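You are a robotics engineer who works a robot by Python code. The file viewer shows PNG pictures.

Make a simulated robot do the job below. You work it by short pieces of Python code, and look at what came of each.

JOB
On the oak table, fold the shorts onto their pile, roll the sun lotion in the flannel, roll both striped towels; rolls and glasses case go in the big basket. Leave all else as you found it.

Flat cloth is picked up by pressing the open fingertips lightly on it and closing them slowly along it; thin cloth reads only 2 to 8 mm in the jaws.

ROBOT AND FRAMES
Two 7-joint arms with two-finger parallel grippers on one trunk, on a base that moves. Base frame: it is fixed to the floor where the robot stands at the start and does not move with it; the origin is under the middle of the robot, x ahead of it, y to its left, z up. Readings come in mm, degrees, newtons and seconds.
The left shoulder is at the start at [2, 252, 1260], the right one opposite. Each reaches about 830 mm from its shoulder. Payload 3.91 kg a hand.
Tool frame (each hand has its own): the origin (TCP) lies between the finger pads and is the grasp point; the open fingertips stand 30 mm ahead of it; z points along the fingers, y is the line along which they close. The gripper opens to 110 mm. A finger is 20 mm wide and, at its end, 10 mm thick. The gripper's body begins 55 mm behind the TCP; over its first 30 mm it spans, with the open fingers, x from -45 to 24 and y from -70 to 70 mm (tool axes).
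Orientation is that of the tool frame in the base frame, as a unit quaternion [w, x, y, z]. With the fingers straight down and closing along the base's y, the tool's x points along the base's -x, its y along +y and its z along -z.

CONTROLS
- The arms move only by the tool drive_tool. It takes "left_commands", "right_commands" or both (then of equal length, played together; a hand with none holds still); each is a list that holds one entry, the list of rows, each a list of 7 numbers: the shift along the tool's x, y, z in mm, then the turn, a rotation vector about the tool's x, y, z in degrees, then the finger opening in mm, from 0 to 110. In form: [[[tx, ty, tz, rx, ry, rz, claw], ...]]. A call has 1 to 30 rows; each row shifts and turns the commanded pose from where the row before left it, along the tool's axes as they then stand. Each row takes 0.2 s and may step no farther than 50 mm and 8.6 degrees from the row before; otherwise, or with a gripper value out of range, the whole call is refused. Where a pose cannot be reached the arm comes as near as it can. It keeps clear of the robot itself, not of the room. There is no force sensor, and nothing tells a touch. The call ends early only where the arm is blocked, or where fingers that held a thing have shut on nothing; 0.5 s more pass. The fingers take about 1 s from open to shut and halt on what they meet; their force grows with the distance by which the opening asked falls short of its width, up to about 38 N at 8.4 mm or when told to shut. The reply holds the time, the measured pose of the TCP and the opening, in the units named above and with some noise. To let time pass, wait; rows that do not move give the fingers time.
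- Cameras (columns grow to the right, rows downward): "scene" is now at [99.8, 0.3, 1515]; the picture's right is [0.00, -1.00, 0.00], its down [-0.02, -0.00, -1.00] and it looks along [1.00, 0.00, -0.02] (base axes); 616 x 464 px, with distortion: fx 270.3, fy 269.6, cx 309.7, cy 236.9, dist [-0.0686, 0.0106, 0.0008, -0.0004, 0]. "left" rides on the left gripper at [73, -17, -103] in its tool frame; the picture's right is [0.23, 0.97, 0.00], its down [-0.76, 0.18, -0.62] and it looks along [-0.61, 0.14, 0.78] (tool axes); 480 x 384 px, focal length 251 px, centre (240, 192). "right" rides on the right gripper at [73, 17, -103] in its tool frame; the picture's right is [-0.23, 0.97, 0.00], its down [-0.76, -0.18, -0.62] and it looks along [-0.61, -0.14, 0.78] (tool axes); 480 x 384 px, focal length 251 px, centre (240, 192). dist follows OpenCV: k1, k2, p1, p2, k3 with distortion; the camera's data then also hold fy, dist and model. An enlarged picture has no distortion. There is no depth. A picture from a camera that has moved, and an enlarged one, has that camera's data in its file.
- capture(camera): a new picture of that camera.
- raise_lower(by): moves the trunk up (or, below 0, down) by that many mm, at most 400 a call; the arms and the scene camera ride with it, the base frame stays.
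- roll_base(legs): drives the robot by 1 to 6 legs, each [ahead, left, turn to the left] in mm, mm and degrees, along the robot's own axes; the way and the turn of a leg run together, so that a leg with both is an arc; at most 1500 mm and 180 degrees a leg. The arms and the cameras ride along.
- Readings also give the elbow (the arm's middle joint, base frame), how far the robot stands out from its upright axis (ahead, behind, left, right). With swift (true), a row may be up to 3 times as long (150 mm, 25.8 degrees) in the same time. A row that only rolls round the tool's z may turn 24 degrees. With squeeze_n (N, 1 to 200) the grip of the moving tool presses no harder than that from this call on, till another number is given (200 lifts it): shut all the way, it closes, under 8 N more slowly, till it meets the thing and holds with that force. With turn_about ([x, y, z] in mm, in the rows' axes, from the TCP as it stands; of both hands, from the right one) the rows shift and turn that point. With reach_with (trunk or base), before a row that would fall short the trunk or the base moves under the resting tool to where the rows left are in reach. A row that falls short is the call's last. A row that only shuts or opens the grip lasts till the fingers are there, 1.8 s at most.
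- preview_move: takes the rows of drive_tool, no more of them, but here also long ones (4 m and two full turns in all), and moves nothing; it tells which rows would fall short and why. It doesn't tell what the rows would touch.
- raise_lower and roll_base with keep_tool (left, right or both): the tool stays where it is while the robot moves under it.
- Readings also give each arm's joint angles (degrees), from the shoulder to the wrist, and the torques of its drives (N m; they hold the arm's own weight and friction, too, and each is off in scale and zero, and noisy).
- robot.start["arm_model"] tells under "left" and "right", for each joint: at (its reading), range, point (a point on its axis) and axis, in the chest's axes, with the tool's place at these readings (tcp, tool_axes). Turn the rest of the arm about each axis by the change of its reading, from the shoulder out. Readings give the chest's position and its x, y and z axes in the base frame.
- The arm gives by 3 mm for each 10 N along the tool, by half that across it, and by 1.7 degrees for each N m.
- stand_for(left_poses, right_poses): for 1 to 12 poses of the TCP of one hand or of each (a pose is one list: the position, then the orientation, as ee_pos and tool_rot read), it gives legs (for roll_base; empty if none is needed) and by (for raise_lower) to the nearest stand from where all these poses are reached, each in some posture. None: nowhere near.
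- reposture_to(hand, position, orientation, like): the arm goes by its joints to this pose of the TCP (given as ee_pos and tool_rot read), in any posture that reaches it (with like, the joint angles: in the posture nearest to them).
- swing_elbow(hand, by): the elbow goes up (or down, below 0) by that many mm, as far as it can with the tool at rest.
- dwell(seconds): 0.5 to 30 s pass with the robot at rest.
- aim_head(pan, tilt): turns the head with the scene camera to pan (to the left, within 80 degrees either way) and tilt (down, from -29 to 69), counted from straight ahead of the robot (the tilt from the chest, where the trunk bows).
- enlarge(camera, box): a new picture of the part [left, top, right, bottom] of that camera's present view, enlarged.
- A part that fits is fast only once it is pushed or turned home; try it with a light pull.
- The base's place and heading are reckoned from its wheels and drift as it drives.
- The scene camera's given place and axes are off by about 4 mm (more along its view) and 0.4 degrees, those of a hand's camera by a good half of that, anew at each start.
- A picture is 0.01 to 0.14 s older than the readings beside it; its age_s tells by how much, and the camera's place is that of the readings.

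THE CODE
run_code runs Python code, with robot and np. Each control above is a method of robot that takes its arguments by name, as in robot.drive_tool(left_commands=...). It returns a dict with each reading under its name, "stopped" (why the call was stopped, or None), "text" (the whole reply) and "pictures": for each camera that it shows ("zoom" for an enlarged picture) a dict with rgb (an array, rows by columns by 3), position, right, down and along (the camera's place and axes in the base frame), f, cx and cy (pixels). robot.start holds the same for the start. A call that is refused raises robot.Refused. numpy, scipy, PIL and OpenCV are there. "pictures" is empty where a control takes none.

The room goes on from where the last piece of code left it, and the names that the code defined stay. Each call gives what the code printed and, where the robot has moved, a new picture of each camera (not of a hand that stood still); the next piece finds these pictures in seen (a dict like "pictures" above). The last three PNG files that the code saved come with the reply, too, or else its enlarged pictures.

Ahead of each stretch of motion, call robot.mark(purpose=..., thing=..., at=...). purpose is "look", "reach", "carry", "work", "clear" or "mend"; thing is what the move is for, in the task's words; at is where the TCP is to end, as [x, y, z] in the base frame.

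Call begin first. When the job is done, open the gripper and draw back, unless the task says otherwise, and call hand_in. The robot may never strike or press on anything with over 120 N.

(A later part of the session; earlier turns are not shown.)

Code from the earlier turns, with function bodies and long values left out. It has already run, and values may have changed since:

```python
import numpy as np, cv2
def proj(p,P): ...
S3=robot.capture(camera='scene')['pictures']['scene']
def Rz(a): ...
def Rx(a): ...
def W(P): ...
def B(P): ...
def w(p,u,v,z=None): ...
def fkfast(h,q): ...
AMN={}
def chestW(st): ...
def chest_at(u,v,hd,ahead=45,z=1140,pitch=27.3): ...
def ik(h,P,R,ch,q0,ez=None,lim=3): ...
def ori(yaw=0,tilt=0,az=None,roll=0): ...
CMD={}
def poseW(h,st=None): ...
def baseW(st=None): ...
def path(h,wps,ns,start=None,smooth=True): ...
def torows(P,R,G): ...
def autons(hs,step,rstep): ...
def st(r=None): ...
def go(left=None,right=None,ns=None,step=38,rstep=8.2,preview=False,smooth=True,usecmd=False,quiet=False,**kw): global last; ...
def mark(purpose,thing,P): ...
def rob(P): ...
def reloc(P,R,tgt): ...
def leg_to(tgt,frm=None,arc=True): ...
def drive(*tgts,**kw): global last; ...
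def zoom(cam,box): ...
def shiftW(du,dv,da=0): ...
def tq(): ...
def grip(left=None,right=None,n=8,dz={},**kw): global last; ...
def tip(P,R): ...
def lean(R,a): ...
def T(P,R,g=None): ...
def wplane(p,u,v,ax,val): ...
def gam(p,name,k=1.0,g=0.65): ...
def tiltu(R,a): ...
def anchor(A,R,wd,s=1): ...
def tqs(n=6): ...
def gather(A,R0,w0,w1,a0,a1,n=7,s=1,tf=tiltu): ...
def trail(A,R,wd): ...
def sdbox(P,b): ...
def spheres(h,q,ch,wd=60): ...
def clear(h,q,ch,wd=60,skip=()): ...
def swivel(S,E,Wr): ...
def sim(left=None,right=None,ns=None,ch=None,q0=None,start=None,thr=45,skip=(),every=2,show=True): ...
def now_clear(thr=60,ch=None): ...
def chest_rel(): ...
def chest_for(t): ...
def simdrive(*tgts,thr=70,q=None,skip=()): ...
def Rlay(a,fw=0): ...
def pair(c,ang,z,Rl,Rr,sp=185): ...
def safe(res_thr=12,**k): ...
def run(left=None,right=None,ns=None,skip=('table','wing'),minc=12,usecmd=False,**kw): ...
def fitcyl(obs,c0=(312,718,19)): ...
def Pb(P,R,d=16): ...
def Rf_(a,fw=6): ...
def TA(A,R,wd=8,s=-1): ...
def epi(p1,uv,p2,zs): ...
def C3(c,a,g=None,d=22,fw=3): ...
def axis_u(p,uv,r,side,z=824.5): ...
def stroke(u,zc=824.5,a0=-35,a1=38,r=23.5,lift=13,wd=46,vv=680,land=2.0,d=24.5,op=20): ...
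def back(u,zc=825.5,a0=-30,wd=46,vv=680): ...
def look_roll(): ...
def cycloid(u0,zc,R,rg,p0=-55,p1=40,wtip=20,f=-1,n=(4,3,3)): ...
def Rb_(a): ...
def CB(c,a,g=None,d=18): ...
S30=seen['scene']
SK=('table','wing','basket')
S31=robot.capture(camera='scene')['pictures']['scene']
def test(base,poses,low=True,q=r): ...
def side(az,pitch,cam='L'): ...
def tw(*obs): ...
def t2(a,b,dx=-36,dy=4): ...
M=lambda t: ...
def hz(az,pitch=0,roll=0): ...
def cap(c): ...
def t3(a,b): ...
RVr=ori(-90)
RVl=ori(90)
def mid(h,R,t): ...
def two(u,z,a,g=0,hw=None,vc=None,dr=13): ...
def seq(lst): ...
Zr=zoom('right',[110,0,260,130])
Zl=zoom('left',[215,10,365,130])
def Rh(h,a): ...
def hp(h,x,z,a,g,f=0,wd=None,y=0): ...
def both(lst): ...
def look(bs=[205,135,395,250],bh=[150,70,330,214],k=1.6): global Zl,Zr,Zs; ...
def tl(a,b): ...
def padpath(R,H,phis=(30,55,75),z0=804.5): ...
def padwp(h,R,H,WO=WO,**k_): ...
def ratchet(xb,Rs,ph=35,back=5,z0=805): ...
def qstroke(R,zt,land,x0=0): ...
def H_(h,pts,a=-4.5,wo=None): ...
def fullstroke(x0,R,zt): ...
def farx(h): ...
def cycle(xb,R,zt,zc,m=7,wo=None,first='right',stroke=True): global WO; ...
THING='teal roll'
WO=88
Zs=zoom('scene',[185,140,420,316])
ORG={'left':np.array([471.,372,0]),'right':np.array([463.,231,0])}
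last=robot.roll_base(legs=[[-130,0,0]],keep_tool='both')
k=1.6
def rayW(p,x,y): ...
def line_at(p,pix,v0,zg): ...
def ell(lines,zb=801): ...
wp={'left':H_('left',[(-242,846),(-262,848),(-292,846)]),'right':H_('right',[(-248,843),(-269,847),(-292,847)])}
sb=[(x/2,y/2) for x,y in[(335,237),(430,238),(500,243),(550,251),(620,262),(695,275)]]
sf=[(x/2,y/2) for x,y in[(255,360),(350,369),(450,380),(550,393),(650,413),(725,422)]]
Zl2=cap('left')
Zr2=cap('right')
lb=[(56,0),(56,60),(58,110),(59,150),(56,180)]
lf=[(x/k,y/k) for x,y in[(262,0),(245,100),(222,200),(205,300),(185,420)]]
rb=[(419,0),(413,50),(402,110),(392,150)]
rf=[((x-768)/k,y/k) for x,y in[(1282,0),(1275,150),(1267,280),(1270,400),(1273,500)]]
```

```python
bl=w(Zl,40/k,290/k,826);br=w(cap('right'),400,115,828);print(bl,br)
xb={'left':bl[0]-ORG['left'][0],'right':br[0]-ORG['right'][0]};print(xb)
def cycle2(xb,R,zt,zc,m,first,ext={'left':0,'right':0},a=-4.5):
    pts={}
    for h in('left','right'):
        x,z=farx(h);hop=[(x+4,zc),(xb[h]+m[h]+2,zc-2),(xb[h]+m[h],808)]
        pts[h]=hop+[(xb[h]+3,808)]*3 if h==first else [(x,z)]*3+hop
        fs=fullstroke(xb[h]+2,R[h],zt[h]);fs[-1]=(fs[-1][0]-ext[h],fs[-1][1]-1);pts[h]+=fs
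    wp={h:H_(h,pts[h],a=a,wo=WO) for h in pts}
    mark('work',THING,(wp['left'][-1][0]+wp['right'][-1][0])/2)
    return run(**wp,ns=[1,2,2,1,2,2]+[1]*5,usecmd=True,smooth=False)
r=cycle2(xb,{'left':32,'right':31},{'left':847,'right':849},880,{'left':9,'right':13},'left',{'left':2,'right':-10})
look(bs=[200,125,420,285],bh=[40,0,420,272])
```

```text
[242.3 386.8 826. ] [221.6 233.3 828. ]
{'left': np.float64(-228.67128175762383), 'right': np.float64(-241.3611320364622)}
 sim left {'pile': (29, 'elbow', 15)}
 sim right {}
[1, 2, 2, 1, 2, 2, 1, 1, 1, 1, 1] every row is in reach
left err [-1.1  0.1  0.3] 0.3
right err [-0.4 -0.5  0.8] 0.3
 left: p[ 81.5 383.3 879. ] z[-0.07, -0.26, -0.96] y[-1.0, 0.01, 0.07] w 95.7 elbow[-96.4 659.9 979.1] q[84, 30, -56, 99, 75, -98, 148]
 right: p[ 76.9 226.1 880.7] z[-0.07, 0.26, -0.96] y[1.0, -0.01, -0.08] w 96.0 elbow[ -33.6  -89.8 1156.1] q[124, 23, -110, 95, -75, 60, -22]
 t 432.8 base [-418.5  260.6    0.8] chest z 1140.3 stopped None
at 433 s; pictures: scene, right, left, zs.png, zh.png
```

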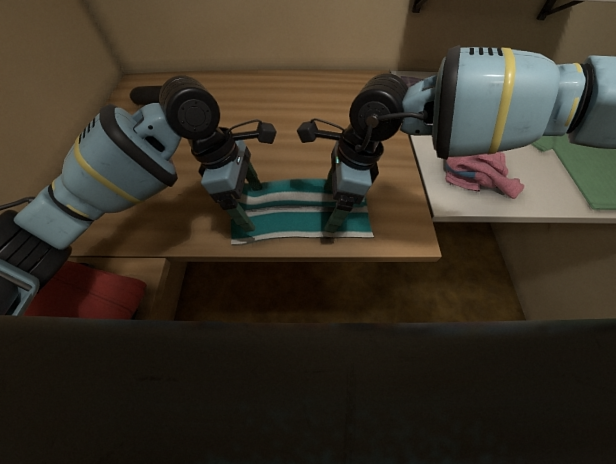

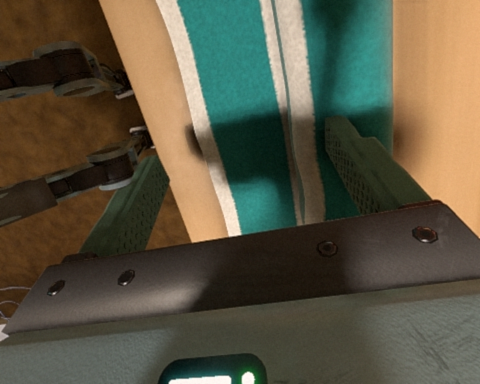

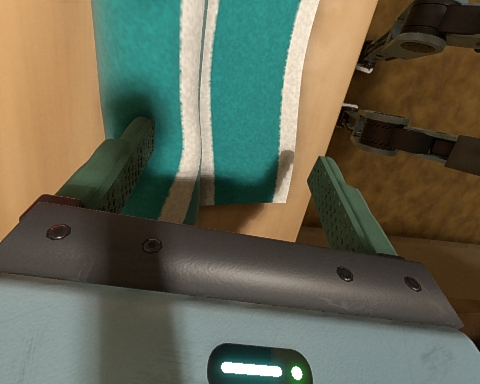

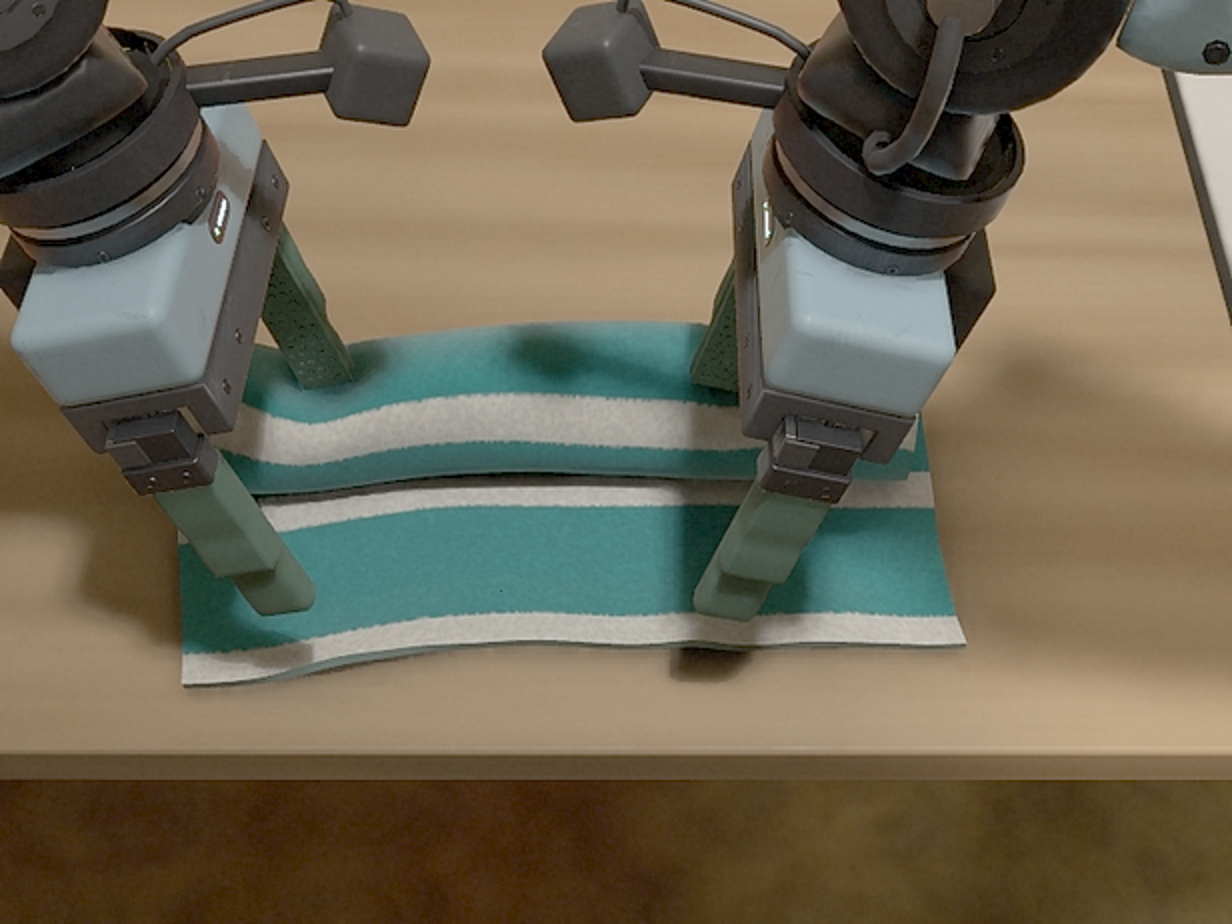

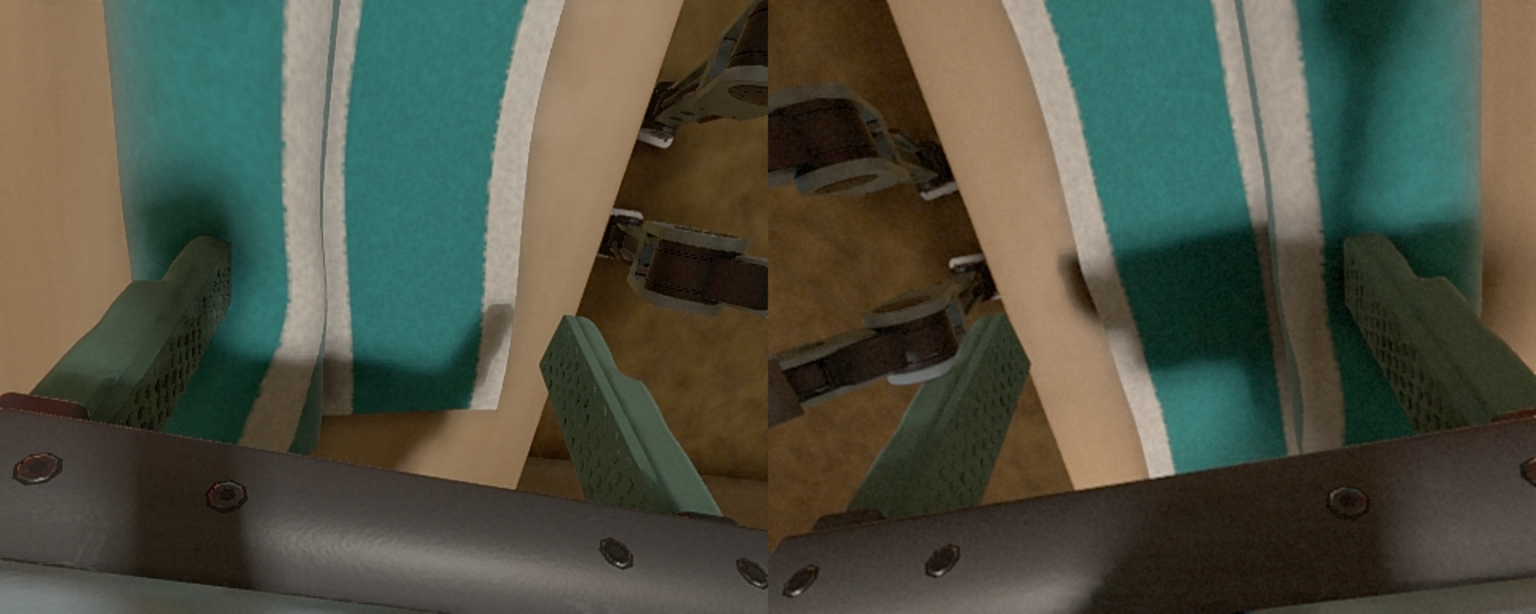

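```python
print('left back',w(Zl,130/k,250/k,826),'front',w(Zl,322/k,250/k,826),'tail',w(Zl,520/k,270/k,803))
print('right back',w(Zr,(1481-768)/k,250/k,828),'front',w(Zr,(1272-768)/k,250/k,826),'tail',w(Zr,(1090-768)/k,270/k,803))
print('edge',w(Zl,610/k,220/k,801),w(Zr,(960-768)/k,200/k,801))
sb=[(x/2,y/2) for x,y in[(250,345),(350,343),(430,330),(500,323),(600,320),(700,322)]]
sf=[(x/2,y/2) for x,y in[(255,494),(350,488),(450,477),(550,471),(650,474),(755,477)]]
lb=[(x/k,y/k) for x,y in[(104,0),(113,100),(125,200),(133,280)]];lf=[(x/k,y/k) for x,y in[(338,0),(328,100),(322,200),(324,300),(320,440)]]
rb=[((x-768)/k,y/k) for x,y in[(1479,0),(1481,100),(1481,200),(1481,300)]];rf=[((x-768)/k,y/k) for x,y in[(1238,0),(1255,130),(1270,250),(1290,400)]]
for v0 in(360,340,320): print(v0,ell([line_at(Zs,sb,v0,842),line_at(Zs,sf,v0,812),line_at(Zl,lb,v0,826),line_at(Zl,lf,v0,826)]))
for v0 in(300,280,260): print(v0,ell([line_at(Zs,sb,v0,842),line_at(Zs,sf,v0,812),line_at(Zr,rb,v0,826),line_at(Zr,rf,v0,826)]))
print('tail',w(Zs,183/2,686/2,803),w(Zs,965/2,645/2,803))
```

```text
left back [162.4 379.6 826. ] front [104.9 368.1 826. ] tail [ 28.1 364.6 803. ]
right back [167.4 227.1 828. ] front [106.3 239.4 826. ] tail [ 37.  241.9 803. ]
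edge [ -2.4 339.3 801. ] [ -6.6 277.7 801. ]
360 (array([133.8,  28.2,  27.9]), array([ 0.1,  0.5, -0.1, -0.4]))
340 (array([135.6,  27.6,  30. ]), array([ 0.1,  0.5, -0. , -0.3]))
320 (array([137. ,  27.3,  31.1]), array([ 0. ,  0.2, -0. , -0.2]))
300 (array([134.4,  26.3,  34.5]), array([-0.2, -2. , -0.1,  1.3]))
280 (array([134.3,  26.3,  35.2]), array([-0.3, -2.2, -0.1,  1.5]))
260 (array([134.2,  26.8,  35.1]), array([-0.3, -2.1, -0.1,  1.4]))
tail [ 24.7 425.6 803. ] [ 45.3 133.2 803. ]
at 433 s; pictures: none, as the robot has not moved
```

```python
xb={'left':163-ORG['left'][0],'right':167-ORG['right'][0]}
r=cycle2(xb,{'left':33,'right':33},{'left':849,'right':852},884,{'left':13,'right':10},'right',{'left':0,'right':0})
look(bs=[200,140,420,300],bh=[40,0,420,272])
```

```text
sim left {'pile': (15, 'elbow', 15)}
 sim right {}
[1, 2, 2, 1, 2, 2, 1, 1, 1, 1, 1] every row is in reach
left err [-0.5  0.1  0.1] 0.4
right err [-0.9 -0.9 -0.4] 0.3
 left: p[  1.1 384.  880.8] z[-0.07, -0.26, -0.96] y[-1.0, 0.0, 0.07] w 95.7 elbow[-126.2  689.3  961.9] q[78, 35, -55, 117, 75, -99, 160]
 right: p[  4.6 226.3 882.5] z[-0.07, 0.26, -0.96] y[1.0, -0.01, -0.08] w 96.0 elbow[ -40.7 -106.2 1173.1] q[127, 26, -113, 112, -81, 55, -8]
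 t 436.4 base [-418.5  260.6    0.8] chest z 1139.3 stopped None
at 436 s; pictures: scene, right, left, zs.png, zh.png
```

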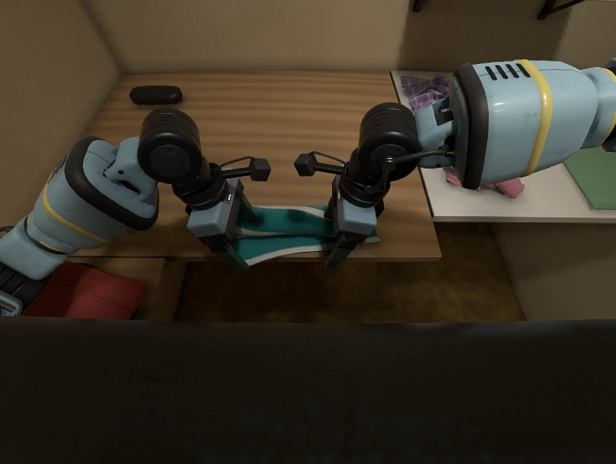

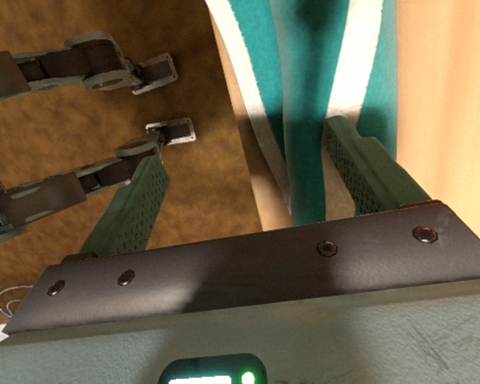

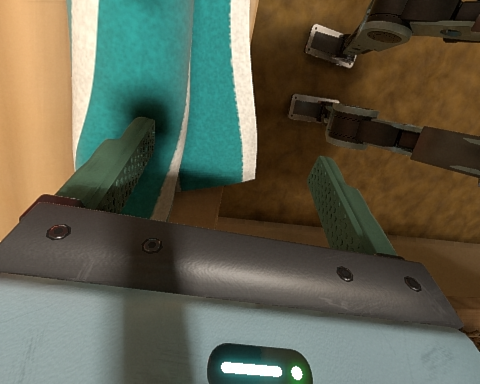

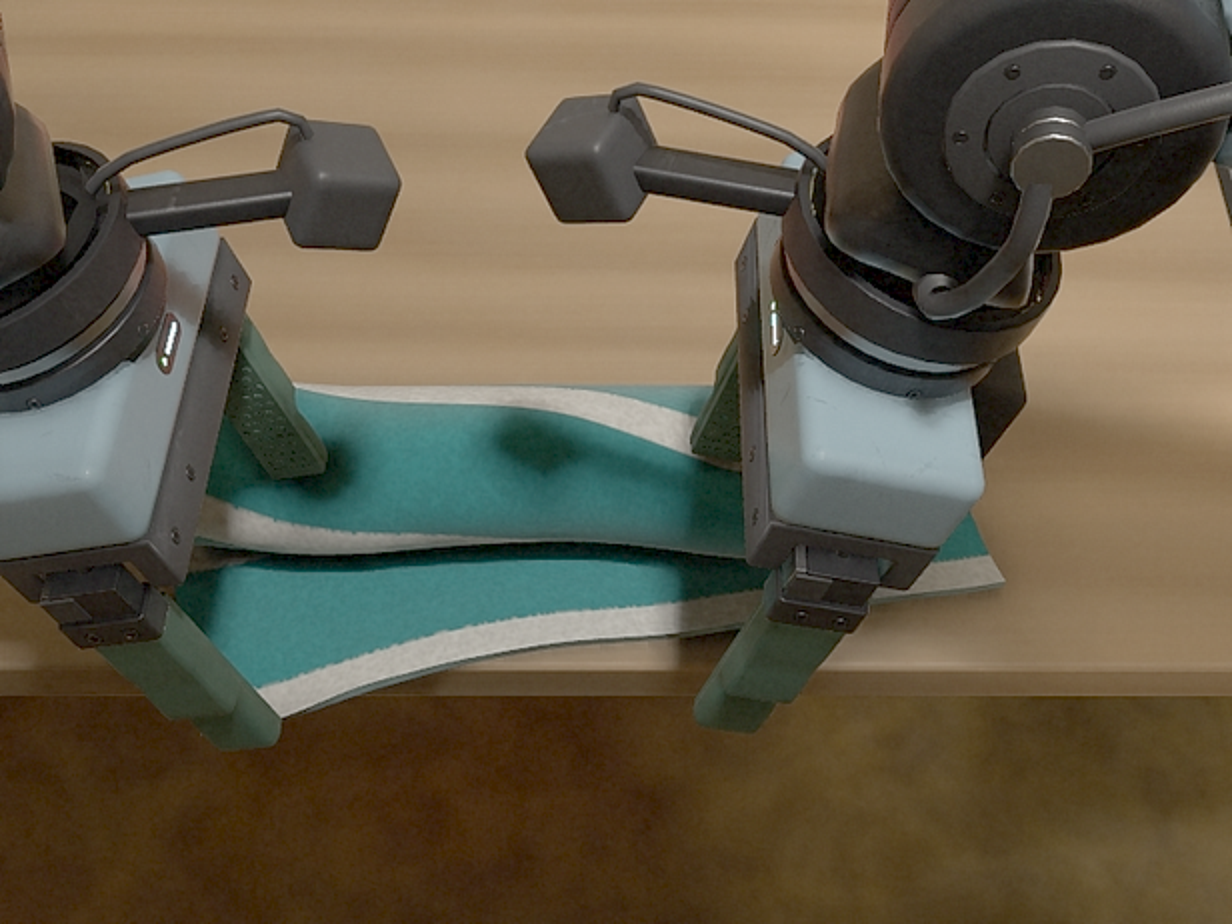

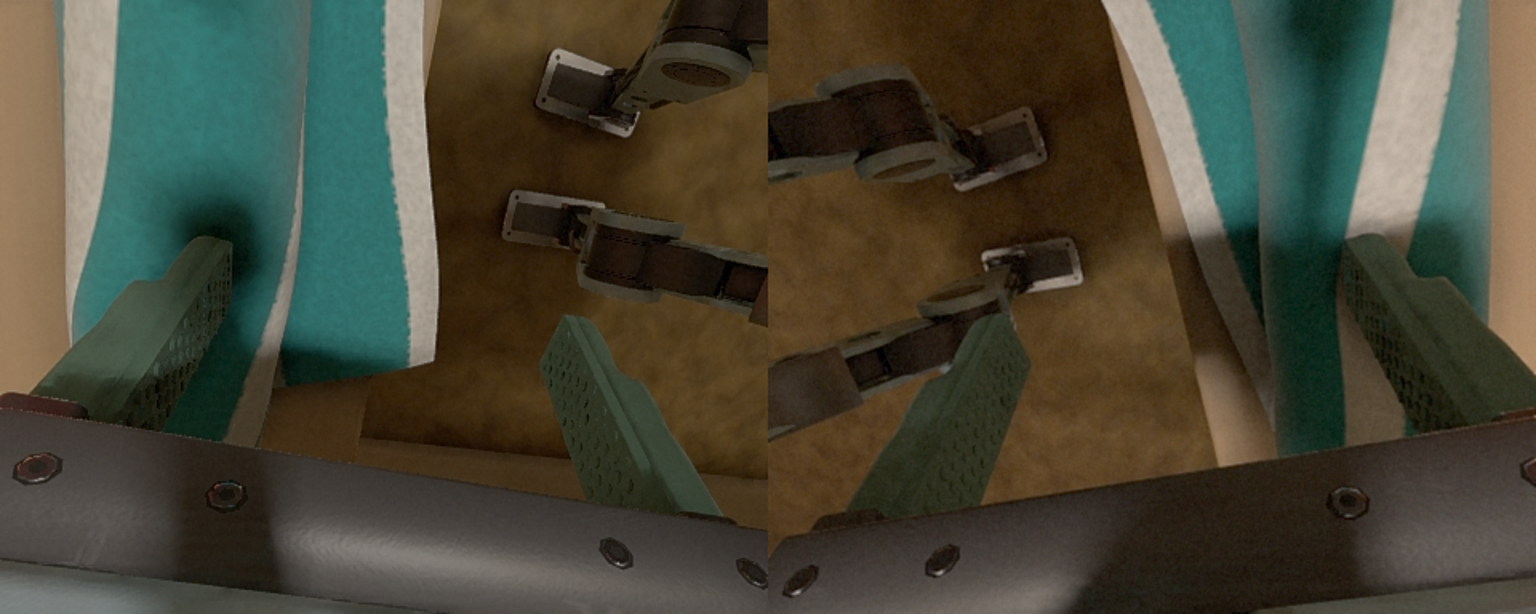

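```python
print('left back',w(Zl,68/k,250/k,828),'front',w(Zl,298/k,250/k,826),'tail',w(Zl,437/k,250/k,803),w(Zl,435/k,362/k,803))
print('right back',w(Zr,(1489-768)/k,250/k,828),'front',w(Zr,(1260-768)/k,250/k,826),'tail',w(Zr,(1195-768)/k,270/k,803))
print('edge',w(Zl,365/k,410/k,801),w(Zr,(1170-768)/k,260/k,801))
sb=[(x/2,y/2) for x,y in[(298,384),(400,386),(500,386),(600,386),(712,386)]]
sf=[(x/2,y/2) for x,y in[(200,537),(290,555),(400,550),(500,542),(600,541),(740,558)]]
lb=[(x/k,y/k) for x,y in[(56,0),(63,100),(65,200),(72,330)]];lf=[(x/k,y/k) for x,y in[(310,0),(305,100),(302,200),(290,300),(262,440)]]
rb=[((x-768)/k,y/k) for x,y in[(1487,0),(1490,100),(1490,200),(1487,300)]];rf=[((x-768)/k,y/k) for x,y in[(1230,0),(1252,130),(1260,250),(1275,400)]]
for v0 in(380,360,340,320): print(v0,ell([line_at(Zs,sb,v0,842),line_at(Zs,sf,v0,812),line_at(Zl,lb,v0,826),line_at(Zl,lf,v0,826)]))
for v0 in(300,280,260,240): print(v0,ell([line_at(Zs,sb,v0,842),line_at(Zs,sf,v0,812),line_at(Zr,rb,v0,826),line_at(Zr,rf,v0,826)]))
print('tail',[w(Zs,x/2,y/2,803) for x,y in[(283,718),(450,665),(600,640),(740,627),(1005,582)]])
print(farx('left'),farx('right'))
Za=zoom('scene',[20,20,600,330]);gam(Za,'/tmp/a.png',1.6,0.55)
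```

```text
left back [ 99.2 383.8 828. ] front [ 32.  370.6 826. ] tail [-18.4 364.4 803. ] [-28.9 409.3 803. ]
right back [ 98.2 226.3 828. ] front [ 30.5 239.9 826. ] tail [  5.1 233.5 803. ]
edge [ -4.4 437.  801. ] [ -3.9 238.8 801. ]
380 (array([63.3, 30.7, 32.3]), array([-0.1, -0.4,  0.1,  0.3]))
360 (array([63.6, 30.3, 32.3]), array([-0.3, -1. ,  0.2,  0.8]))
340 (array([64.4, 29.5, 32. ]), array([-0.3, -1. ,  0.2,  0.7]))
320 (array([65.9, 28.9, 31.3]), array([-0.3, -1.2,  0.2,  0.9]))
300 (array([62.8, 27.4, 35.3]), array([-0.7, -3.1,  0.3,  2.3]))
280 (array([63.3, 27.4, 35.1]), array([-0.7, -3.2,  0.3,  2.4]))
260 (array([63. , 28.4, 35. ]), array([-0.8, -3.1,  0.4,  2.3]))
240 (array([62.1, 29.6, 35.1]), array([-0.7, -2.4,  0.4,  1.9]))
tail [array([-21.6, 382.1, 803. ]), array([ -0.2, 324.4, 803. ]), array([ 10.4, 270.4, 803. ]), array([ 16.3, 219.3, 803. ]), array([ 36.1, 120.1, 803. ])]
(np.float64(-423.8571428571428), np.float64(848.0)) (np.float64(-411.85714285714283), np.float64(851.0))
at 436 s; pictures: a.png
```

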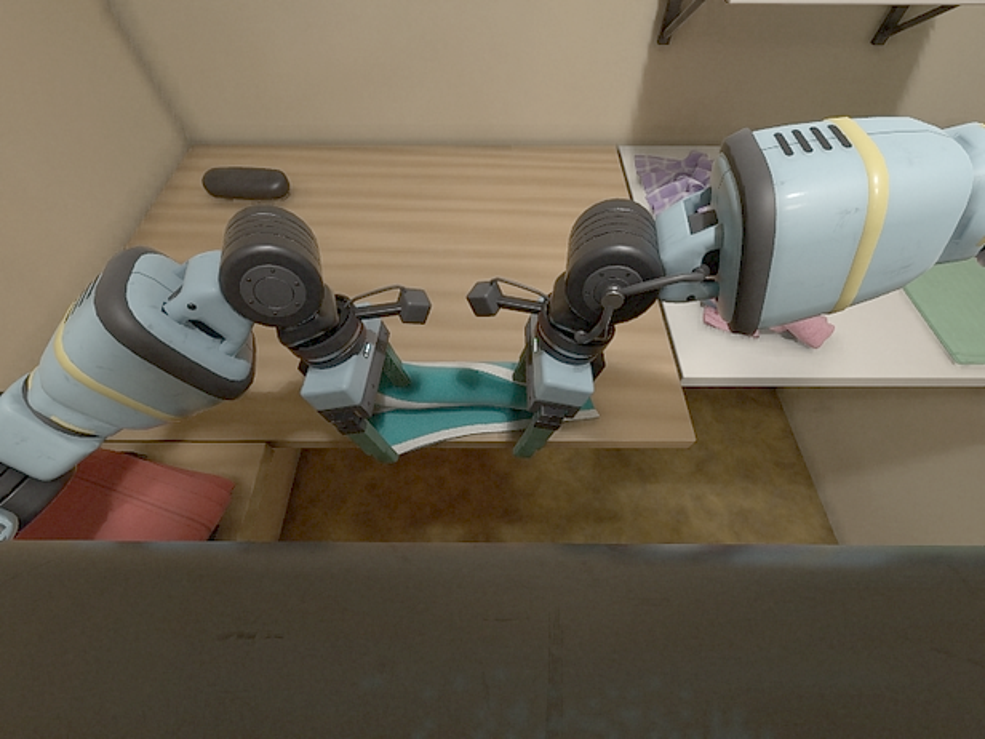

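```python
def Rg2(h,a,ln=15,yaw=0):
    R0=lean(RVl,-ln) if h=='left' else lean(RVr,ln)
    return Rz(yaw)@tiltu(R0,a)
def gp(h,c,a,g,d,ln=15,yaw=0,wd=None):
    """grip round centre c, fingertips d beyond it"""
    R=Rg2(h,a,ln,yaw);return (np.array(c,float)+(d-30)*R[:,2],R,g)
ch=chestW(last)
for h,c in(('left',(64,343,835)),('right',(64,202,835))):
    for a in(-10,-20,-30,-35):
        P,R,g=gp(h,c,a,38,10)
        out=[]
        for ez in(None,1060,1120):
            q,e,E,Wr=ik(h,P,R,ch,last[h+'_joint angles'],ez=ez);out.append((round(e,1),q.round().astype(int).tolist(),round(E[2])))
        print(h,a,out)
print(AMN['left']['rng'].T,AMN['right']['rng'].T)
# basket placing
chb=chest_for((-528,222,90))
for h,u in(('left',-598),('right',-458)):
    for c,a in(((u,560,1000),40),((u,680,985),40),((u,765,842),40)):
        P,R,g=gp(h,c,a,38,10,yaw=90)
        for ez in(1000,1060,1120):
            q,e,E,Wr=ik(h,P,R,chb,last[h+'_joint angles'],ez=ez);cl=clear(h,q,chb,40,SK)
            print(h,c,ez,round(e,1),q.round().astype(int).tolist(),E.round(),{n:(round(v[0]),v[1]) for n,v in cl.items() if v[0]<50})
```

```text
left -10 [(0.0, [82, 24, -57, 94, 75, -99, 151], 963), (0.0, [104, 30, -87, 94, 93, -78, 153], 1059), (0.0, [117, 29, -105, 94, 105, -65, 151], 1118)]
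left -20 [(0.0, [84, 21, -56, 85, 81, -104, 149], 966), (0.0, [104, 27, -88, 85, 103, -83, 148], 1059), (0.0, [117, 25, -107, 85, 117, -71, 143], 1118)]
left -30 [(0.0, [85, 17, -55, 74, 86, -110, 146], 968), (0.0, [104, 23, -90, 74, 112, -89, 143], 1059), (0.0, [117, 20, -112, 74, 130, -78, 136], 1118)]
left -35 [(0.0, [86, 15, -56, 68, 89, -112, 145], 972), (0.0, [105, 20, -92, 68, 117, -92, 141], 1059), (0.0, [117, 17, -115, 68, 136, -81, 133], 1117)]
right -10 [(0.0, [120, 26, -110, 94, -72, 61, -28], 1135), (0.0, [104, 29, -88, 94, -87, 77, -25], 1061), (0.0, [117, 27, -106, 94, -75, 64, -27], 1120)]
right -20 [(0.0, [116, 24, -106, 85, -63, 71, -34], 1115), (0.0, [104, 25, -89, 85, -76, 82, -30], 1061), (0.0, [117, 24, -108, 85, -62, 70, -35], 1120)]
right -30 [(0.0, [112, 21, -103, 74, -57, 81, -39], 1095), (0.0, [105, 21, -91, 74, -67, 87, -35], 1061), (0.0, [118, 19, -112, 74, -49, 76, -42], 1120)]
right -35 [(0.0, [111, 18, -102, 68, -54, 86, -41], 1085), (0.0, [105, 19, -93, 68, -62, 90, -38], 1060), (0.0, [118, 16, -116, 68, -43, 80, -46], 1119)]
[[ -66.  -23. -147.    2. -164. -115. -172.]
 [ 170.  147.  147.  144.  164.  115.  172.]] [[ -66.  -23. -147.    2. -164. -115. -172.]
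 [ 170.  147.  147.  144.  164.  115.  172.]]
left (-598, 560, 1000) 1000 70.2 [89, 24, -52, 141, 61, -112, 169] [-892.  575.  999.] {'counter': (18, 'elbow'), 'teapot': (-31, 'elbow')}
left (-598, 560, 1000) 1060 70.2 [90, 24, -52, 141, 61, -112, 169] [-892.  575. 1000.] {'counter': (19, 'elbow'), 'teapot': (-31, 'elbow')}
left (-598, 560, 1000) 1120 70.2 [90, 24, -52, 141, 61, -112, 169] [-893.  575. 1000.] {'counter': (19, 'elbow'), 'teapot': (-31, 'elbow')}
left (-598, 680, 985) 1000 0.0 [89, 31, -59, 137, 42, -101, 168] [-927.  559. 1000.] {'counter': (20, 'elbow'), 'teapot': (-15, 'elbow')}
left (-598, 680, 985) 1060 0.3 [90, 31, -60, 137, 42, -100, 169] [-930.  560. 1007.] {'counter': (27, 'elbow'), 'teapot': (-16, 'elbow')}
left (-598, 680, 985) 1120 0.7 [90, 32, -60, 137, 43, -100, 169] [-931.  560. 1008.] {'counter': (28, 'elbow'), 'teapot': (-16, 'elbow')}
left (-598, 765, 842) 1000 0.0 [89, 35, -82, 116, 30, -69, 169] [-948.  546.  998.] {'counter': (22, 'elbow'), 'teapot': (-41, 'fore'), 'rimF': (16, 'fore'), 'rimL': (14, 'fore')}
left (-598, 765, 842) 1060 0.4 [90, 35, -82, 116, 30, -69, 169] [-948.  546.  999.] {'counter': (22, 'elbow'), 'teapot': (-41, 'fore'), 'rimF': (16, 'fore'), 'rimL': (15, 'fore')}
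left (-598, 765, 842) 1120 0.8 [90, 36, -82, 116, 30, -69, 169] [-948.  546. 1000.] {'counter': (23, 'elbow'), 'teapot': (-42, 'fore'), 'rimF': (17, 'fore'), 'rimL': (15, 'fore')}
right (-458, 560, 1000) 1000 54.9 [111, 20, -71, 141, -112, 112, 17] [-187.  607. 1102.] {'shelf': (49, 'elbow')}
right (-458, 560, 1000) 1060 54.9 [111, 20, -72, 141, -112, 112, 17] [-188.  608. 1103.] {'shelf': (48, 'elbow')}
right (-458, 560, 1000) 1120 54.9 [115, 21, -75, 141, -111, 108, 19] [-183.  607. 1123.] {'shelf': (45, 'elbow')}
right (-458, 680, 985) 1000 0.0 [89, 31, -59, 137, -138, 101, -12] [-128.  557. 1001.] {}
right (-458, 680, 985) 1060 0.0 [102, 35, -72, 137, -133, 92, -3] [-106.  566. 1061.] {}
right (-458, 680, 985) 1120 0.0 [115, 38, -85, 137, -130, 84, 5] [ -96.  568. 1121.] {}
right (-458, 765, 842) 1000 0.0 [90, 35, -83, 115, -150, 69, -11] [-108.  545. 1001.] {'rimF': (16, 'fore'), 'rimR': (15, 'fore')}
right (-458, 765, 842) 1060 0.0 [104, 35, -99, 115, -148, 62, 1] [-109.  567. 1060.] {'rimF': (36, 'wrist'), 'rimR': (34, 'fore')}
right (-458, 765, 842) 1120 0.0 [118, 31, -115, 115, -147, 56, 14] [-125.  584. 1120.] {'rimF': (36, 'wrist'), 'rimR': (40, 'body')}
at 436 s; pictures: none, as the robot has not moved
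```

```python
print(SK)
for b in[(-528,160,90),(-528,110,90),(-480,140,90),(-480,100,90),(-580,120,90),(-560,110,80),(-480,110,100)]:
    chb=chest_for(b);print(b)
    for h,u in(('left',-598),('right',-458)):
        for c,a in(((u,690,975),30),((u,765,842),35)):
            P,R,g=gp(h,c,a,38,10,yaw=90)
            for ez in(1080,):
                q,e,E,Wr=ik(h,P,R,chb,last[h+'_joint angles'],ez=ez);cl=clear(h,q,chb,40,SK)
                print('  ',h,c[1],round(e,1),q.round().astype(int).tolist(),E.round(),{n:(round(v[0]),v[1]) for n,v in cl.items() if v[0]<45})
```

```text
('table', 'wing', 'basket')
(-528, 160, 90)
   left 690 0.0 [106, 34, -73, 117, 60, -83, 166] [-943.  514. 1079.] {'teapot': (34, 'fore')}
   left 765 0.1 [107, 31, -98, 100, 47, -55, 169] [-926.  522. 1072.] {'teapot': (-37, 'fore'), 'rimL': (41, 'body')}
   right 690 0.0 [106, 34, -73, 117, -120, 83, -15] [-113.  512. 1081.] {}
   right 765 0.0 [109, 30, -100, 100, -133, 54, -10] [-132.  522. 1080.] {'rimR': (40, 'body')}
(-528, 110, 90)
   left 690 0.0 [106, 32, -72, 106, 61, -80, 158] [-929.  471. 1080.] {}
   left 765 0.0 [109, 27, -98, 88, 54, -50, 161] [-903.  483. 1079.] {'teapot': (-18, 'fore'), 'rimL': (41, 'body')}
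   right 690 0.0 [106, 31, -73, 106, -119, 79, -22] [-127.  470. 1081.] {}
   right 765 0.0 [109, 26, -99, 87, -126, 49, -19] [-154.  482. 1081.] {'rimR': (40, 'body')}
(-480, 140, 90)
   left 690 0.0 [104, 41, -71, 116, 63, -80, 158] [-929.  472. 1079.] {}
   left 765 0.0 [108, 37, -98, 98, 51, -50, 162] [-906.  487. 1079.] {'teapot': (-20, 'fore'), 'rimL': (41, 'body')}
   right 690 0.0 [107, 25, -74, 109, -122, 83, -14] [-112.  514. 1081.] {}
   right 765 0.0 [109, 22, -100, 91, -131, 54, -10] [-132.  521. 1080.] {'rimR': (40, 'body')}
(-480, 100, 90)
   left 690 0.0 [105, 38, -70, 107, 63, -78, 152] [-914.  442. 1079.] {}
   left 765 0.0 [108, 33, -97, 88, 57, -47, 154] [-885.  459. 1079.] {'teapot': (-8, 'fore'), 'rimL': (41, 'body')}
   right 690 0.0 [107, 23, -73, 100, -121, 80, -21] [-124.  478. 1081.] {}
   right 765 0.0 [110, 18, -100, 80, -125, 49, -18] [-151.  486. 1081.] {'rimR': (40, 'body')}
(-580, 120, 90)
   left 690 0.0 [107, 24, -73, 104, 58, -82, 163] [-939.  499. 1080.] {'teapot': (39, 'fore')}
   left 765 0.0 [109, 20, -99, 86, 52, -52, 167] [-917.  506. 1079.] {'teapot': (-29, 'fore'), 'rimL': (41, 'body')}
   right 690 0.0 [105, 40, -71, 111, -116, 78, -25] [-135.  453. 1081.] {}
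   right 765 0.0 [108, 35, -98, 93, -126, 48, -22] [-162.  470. 1081.] {'rimR': (40, 'body')}
(-560, 110, 80)
   left 690 0.0 [104, 41, -71, 115, 59, -83, 166] [-944.  515. 1079.] {'teapot': (34, 'fore')}
   left 765 0.1 [106, 38, -95, 97, 47, -55, 169] [-926.  522. 1072.] {'teapot': (-37, 'fore'), 'rimL': (41, 'body')}
   right 690 0.0 [107, 21, -73, 97, -117, 76, -31] [-151.  425. 1081.] {}
   right 765 0.0 [110, 15, -100, 76, -118, 45, -31] [-188.  440. 1081.] {'rimR': (40, 'body')}
(-480, 110, 100)
   left 690 0.0 [107, 24, -72, 98, 64, -76, 147] [-901.  420. 1080.] {}
   left 765 0.0 [109, 18, -99, 77, 62, -45, 148] [-866.  437. 1079.] {'teapot': (1, 'fore'), 'rimL': (41, 'body')}
   right 690 0.0 [105, 38, -72, 113, -121, 83, -13] [-111.  520. 1081.] {}
   right 765 0.0 [108, 35, -99, 95, -132, 54, -9] [-129.  527. 1081.] {'rimR': (40, 'body')}
at 436 s; pictures: none, as the robot has not moved
```

```python
ch=chestW(last)
for ln in(0,5,10):
    P,R,g=gp('left',(64,345,835),-28,38,10,ln)
    for ez in(None,1060):
        q,e,E,Wr=ik('left',P,R,ch,last['left_joint angles'],ez=ez);print('table',ln,round(e,1),q.round().astype(int).tolist(),E.round())
    for b in[(-480,110,90),(-460,110,97)]:
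        chb=chest_for(b)
        for c,a in(((-590,560,1010),10),((-590,690,975),30),((-590,765,842),38)):
            P,R,g=gp('left',c,a,38,10,ln,yaw=90)
            q,e,E,Wr=ik('left',P,R,chb,last['left_joint angles'],ez=1080);cl=clear('left',q,chb,40,SK)
            print('  ',ln,b,c[1],round(e,1),q.round().astype(int).tolist(),E.round(),{n:(round(v[0]),v[1]) for n,v in cl.items() if v[0]<45})
for b in[(-480,110,90),(-460,110,97)]:
    chb=chest_for(b)
    for c,a in(((-445,560,1010),10),((-445,690,975),30),((-445,765,842),38)):
        P,R,g=gp('right',c,a,38,10,22,yaw=90)
        q,e,E,Wr=ik('right',P,R,chb,last['right_joint angles'],ez=1100);cl=clear('right',q,chb,40,SK)
        print('R ',b,c[1],round(e,1),q.round().astype(int).tolist(),E.round(),{n:(round(v[0]),v[1]) for n,v in cl.items() if v[0]<45})
pics=[n for n,v in globals().items() if isinstance(v,dict) and 'rgb' in v and 'along' in v]
for n in pics:
    p=globals()[n];uv=proj(p,B([-880,700,970]))[0];d=(B([-880,700,970])-np.array(p['position']))@np.array(p['along'])
    if d>0 and 0<uv[0]<p['rgb'].shape[1] and 0<uv[1]<p['rgb'].shape[0]: print(n,uv.round(),round(d),p['rgb'].shape,round(p['f']))
```

```text
table 0 0.0 [93, 14, -69, 71, 86, -112, 147] [ -50.  568. 1005.]
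table 0 0.0 [105, 16, -89, 71, 102, -100, 146] [ -36.  579. 1059.]
   0 (-480, 110, 90) 560 9.3 [107, 30, -62, 117, 82, -112, 169] [-872.  477. 1090.] {}
   0 (-480, 110, 90) 690 0.0 [106, 29, -71, 106, 55, -96, 159] [-869.  477. 1080.] {}
   0 (-480, 110, 90) 765 0.0 [109, 26, -99, 90, 44, -65, 168] [-850.  485. 1079.] {'teapot': (19, 'fore')}
   0 (-460, 110, 97) 560 0.1 [108, 23, -64, 112, 79, -112, 166] [-861.  445. 1091.] {}
   0 (-460, 110, 97) 690 0.0 [107, 22, -72, 100, 55, -93, 154] [-855.  446. 1080.] {}
   0 (-460, 110, 97) 765 0.0 [109, 18, -99, 82, 47, -61, 163] [-831.  456. 1079.] {'teapot': (35, 'fore')}
table 5 0.0 [90, 15, -63, 73, 84, -112, 147] [-59. 576. 989.]
table 5 0.0 [105, 18, -89, 73, 105, -96, 146] [ -39.  594. 1059.]
   5 (-480, 110, 90) 560 3.9 [102, 30, -57, 118, 80, -112, 169] [-876.  472. 1068.] {}
   5 (-480, 110, 90) 690 0.0 [106, 32, -71, 107, 57, -90, 158] [-884.  470. 1080.] {}
   5 (-480, 110, 90) 765 0.0 [109, 29, -99, 91, 45, -59, 167] [-864.  479. 1079.] {'teapot': (9, 'fore'), 'rimF': (45, 'wrist')}
   5 (-460, 110, 97) 560 0.0 [105, 25, -61, 113, 80, -109, 164] [-872.  438. 1080.] {}
   5 (-460, 110, 97) 690 0.0 [106, 25, -72, 101, 58, -87, 152] [-869.  439. 1080.] {}
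   5 (-460, 110, 97) 765 0.0 [109, 21, -99, 83, 49, -55, 161] [-844.  451. 1079.] {'teapot': (26, 'fore'), 'rimF': (45, 'wrist')}
table 10 0.0 [86, 16, -58, 75, 84, -111, 147] [-68. 584. 975.]
table 10 0.0 [104, 21, -89, 75, 108, -92, 145] [ -43.  609. 1059.]
   10 (-480, 110, 90) 560 0.3 [102, 33, -56, 120, 82, -107, 169] [-892.  463. 1069.] {}
   10 (-480, 110, 90) 690 0.0 [105, 35, -71, 108, 60, -84, 156] [-899.  462. 1080.] {}
   10 (-480, 110, 90) 765 0.0 [108, 31, -99, 92, 47, -53, 164] [-877.  473. 1079.] {'teapot': (2, 'fore'), 'rimF': (44, 'wrist')}
   10 (-460, 110, 97) 560 0.0 [105, 28, -60, 114, 82, -104, 163] [-888.  429. 1080.] {}
   10 (-460, 110, 97) 690 0.0 [106, 28, -72, 102, 61, -82, 151] [-883.  432. 1080.] {}
   10 (-460, 110, 97) 765 0.0 [109, 23, -99, 84, 51, -49, 158] [-856.  445. 1079.] {'teapot': (18, 'fore'), 'rimF': (44, 'wrist')}
R  (-480, 110, 90) 560 0.0 [110, 31, -68, 117, -95, 86, -8] [ -80.  472. 1101.] {}
R  (-480, 110, 90) 690 0.0 [111, 30, -79, 104, -115, 68, -20] [ -84.  475. 1101.] {'shelf': (45, 'wrist')}
R  (-480, 110, 90) 765 0.0 [114, 23, -108, 86, -127, 37, -12] [-121.  490. 1100.] {'rimF': (39, 'wrist'), 'rimR': (15, 'body')}
R  (-460, 110, 97) 560 0.0 [109, 37, -67, 123, -96, 87, -2] [ -75.  506. 1101.] {}
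R  (-460, 110, 97) 690 0.0 [110, 37, -79, 110, -117, 70, -15] [ -74.  505. 1101.] {'shelf': (45, 'wrist')}
R  (-460, 110, 97) 765 0.0 [113, 31, -108, 93, -134, 41, -4] [-105.  518. 1100.] {'rimF': (39, 'wrist'), 'rimR': (15, 'body')}
S0 [153. 373.] 996 (464, 616, 3) 270
Z0a [ 70. 335.] 996 (462, 616, 3) 652
S1 [165. 223.] 1100 (464, 616, 3) 270
Z1a [239. 374.] 1100 (462, 616, 3) 842
S3 [141. 318.] 604 (464, 616, 3) 270
R5 [ 93. 342.] 805 (384, 480, 3) 251
S30 [ 53. 173.] 409 (464, 616, 3) 270
L30 [477. 342.] 244 (384, 480, 3) 251
S31 [151. 288.] 655 (464, 616, 3) 270
S32 [151. 288.] 656 (464, 616, 3) 270
S33 [151. 289.] 654 (464, 616, 3) 270
S34 [151. 289.] 655 (464, 616, 3) 270
S35 [151. 289.] 655 (464, 616, 3) 270
at 436 s; pictures: none, as the robot has not moved
```

```python
gam(S31,'/tmp/a.png',2.0,0.55);gam(S3,'/tmp/b.png',2.0,0.55);gam(S30,'/tmp/c.png',2.0,0.55)
```

```text
at 436 s; pictures: a.png, b.png, c.png
```

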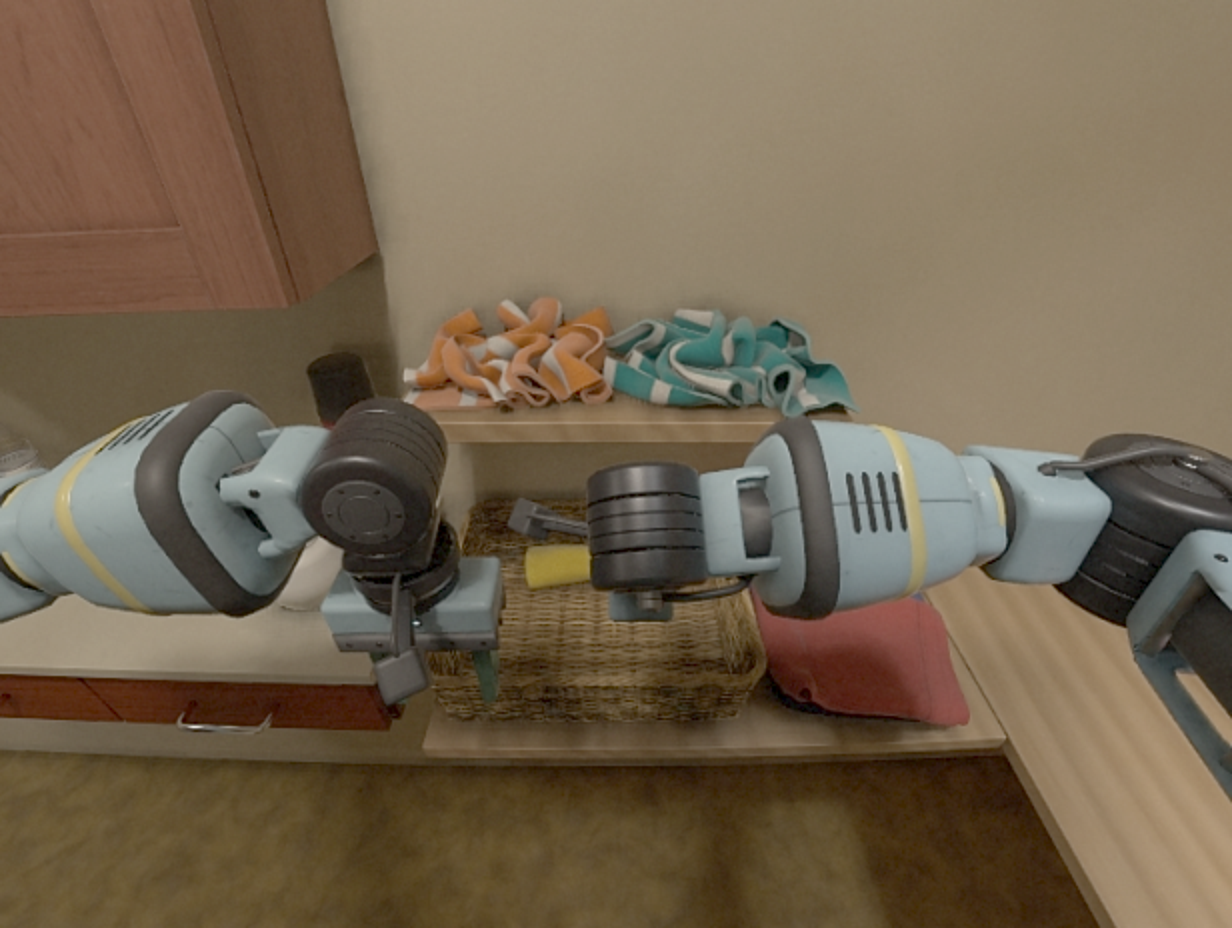

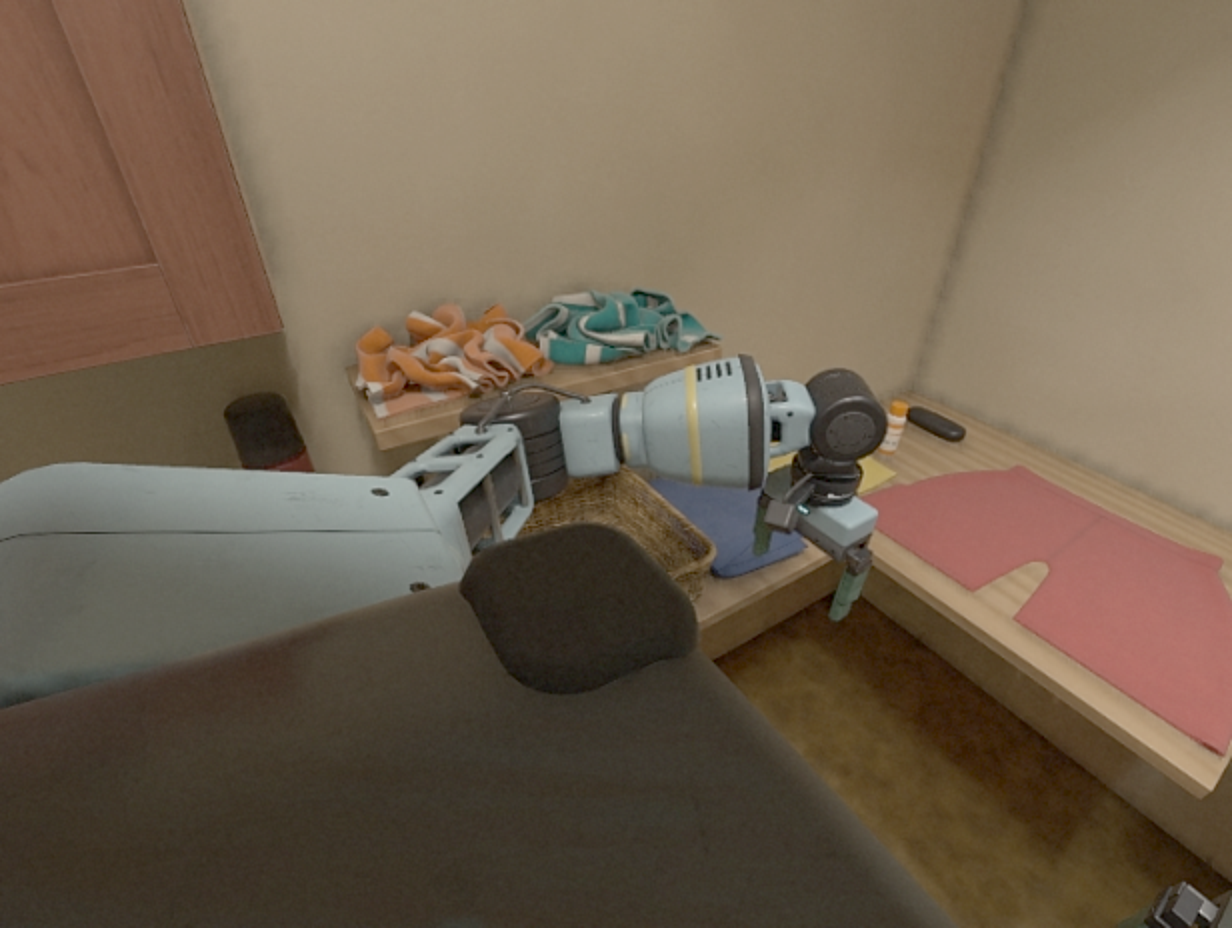

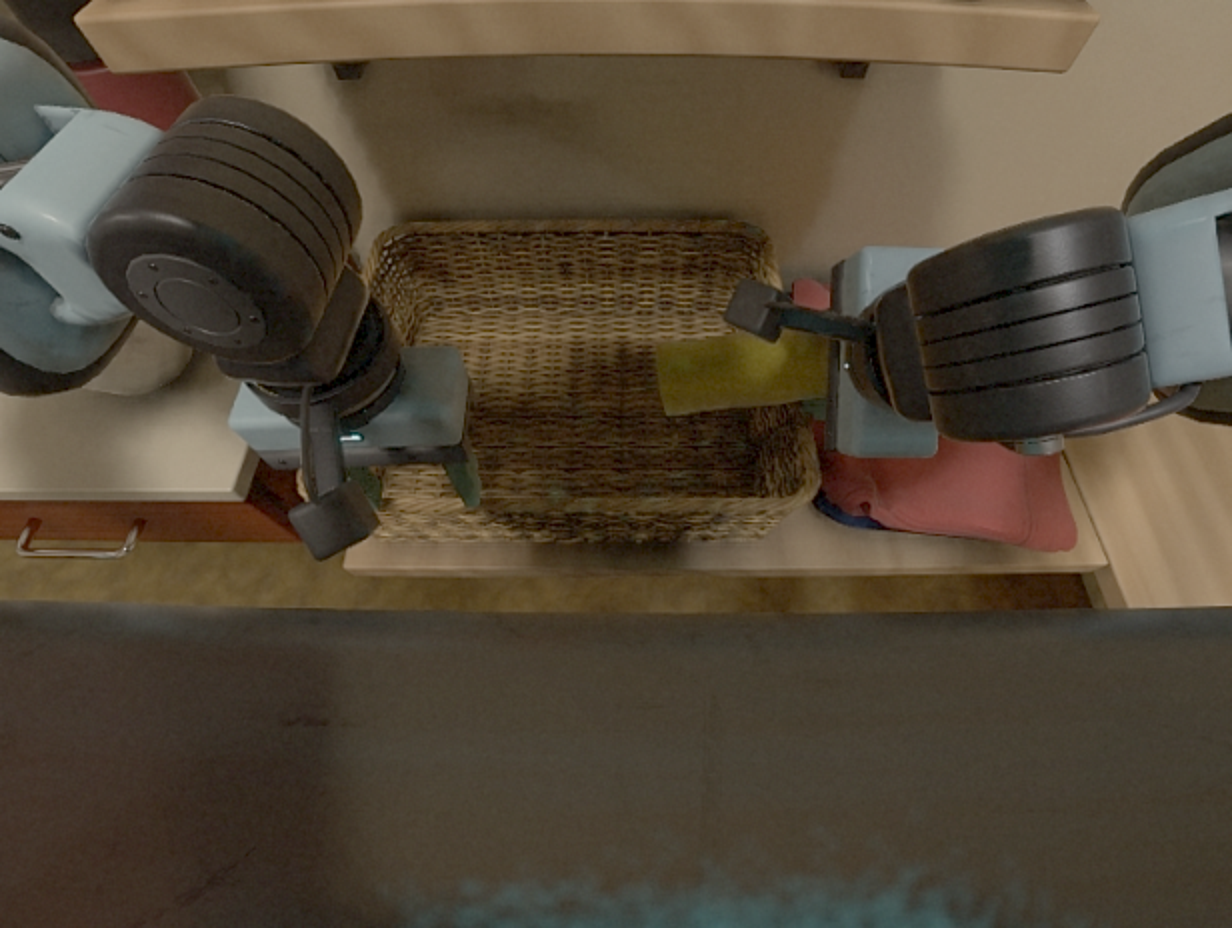

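```python
cR=np.array([66,200,834.]);LNR,LNL=18,8
P1,R1,_=gp('right',cR,-8,98,15,LNR)
P0,R0=CMD['right']
wp=[(P0+[4,-2,33],mid('right',R1,.3),98),(P1+[0,-4,64],R1,98),(P1,R1,98),(P1,R1,38)]
mark('reach',THING,P1)
r=run(right=wp,ns=[1,2,2,3],usecmd=True,smooth=False)
look(bs=[200,140,420,300],bh=[40,0,420,272])
```

```text
sim right {}
[1, 2, 2, 3] every row is in reach
right err [-0.2 -0.   1.2] 0.1
 left: p[  0.9 384.1 880.9] z[-0.07, -0.26, -0.96] y[-1.0, 0.0, 0.07] w 95.7 elbow[-126.2  688.2  962.1] q[78, 35, -55, 117, 75, -99, 159]
 right: p[ 67.8 195.3 849.3] z[-0.13, 0.31, -0.94] y[0.99, 0.0, -0.14] w 36.2 elbow[ -42.7 -119.4 1134.2] q[120, 28, -111, 96, -73, 57, -28]
 t 439.3 base [-418.6  260.6    0.8] chest z 1139.4 stopped None
at 439 s; pictures: scene, right, zs.png, zh.png
```

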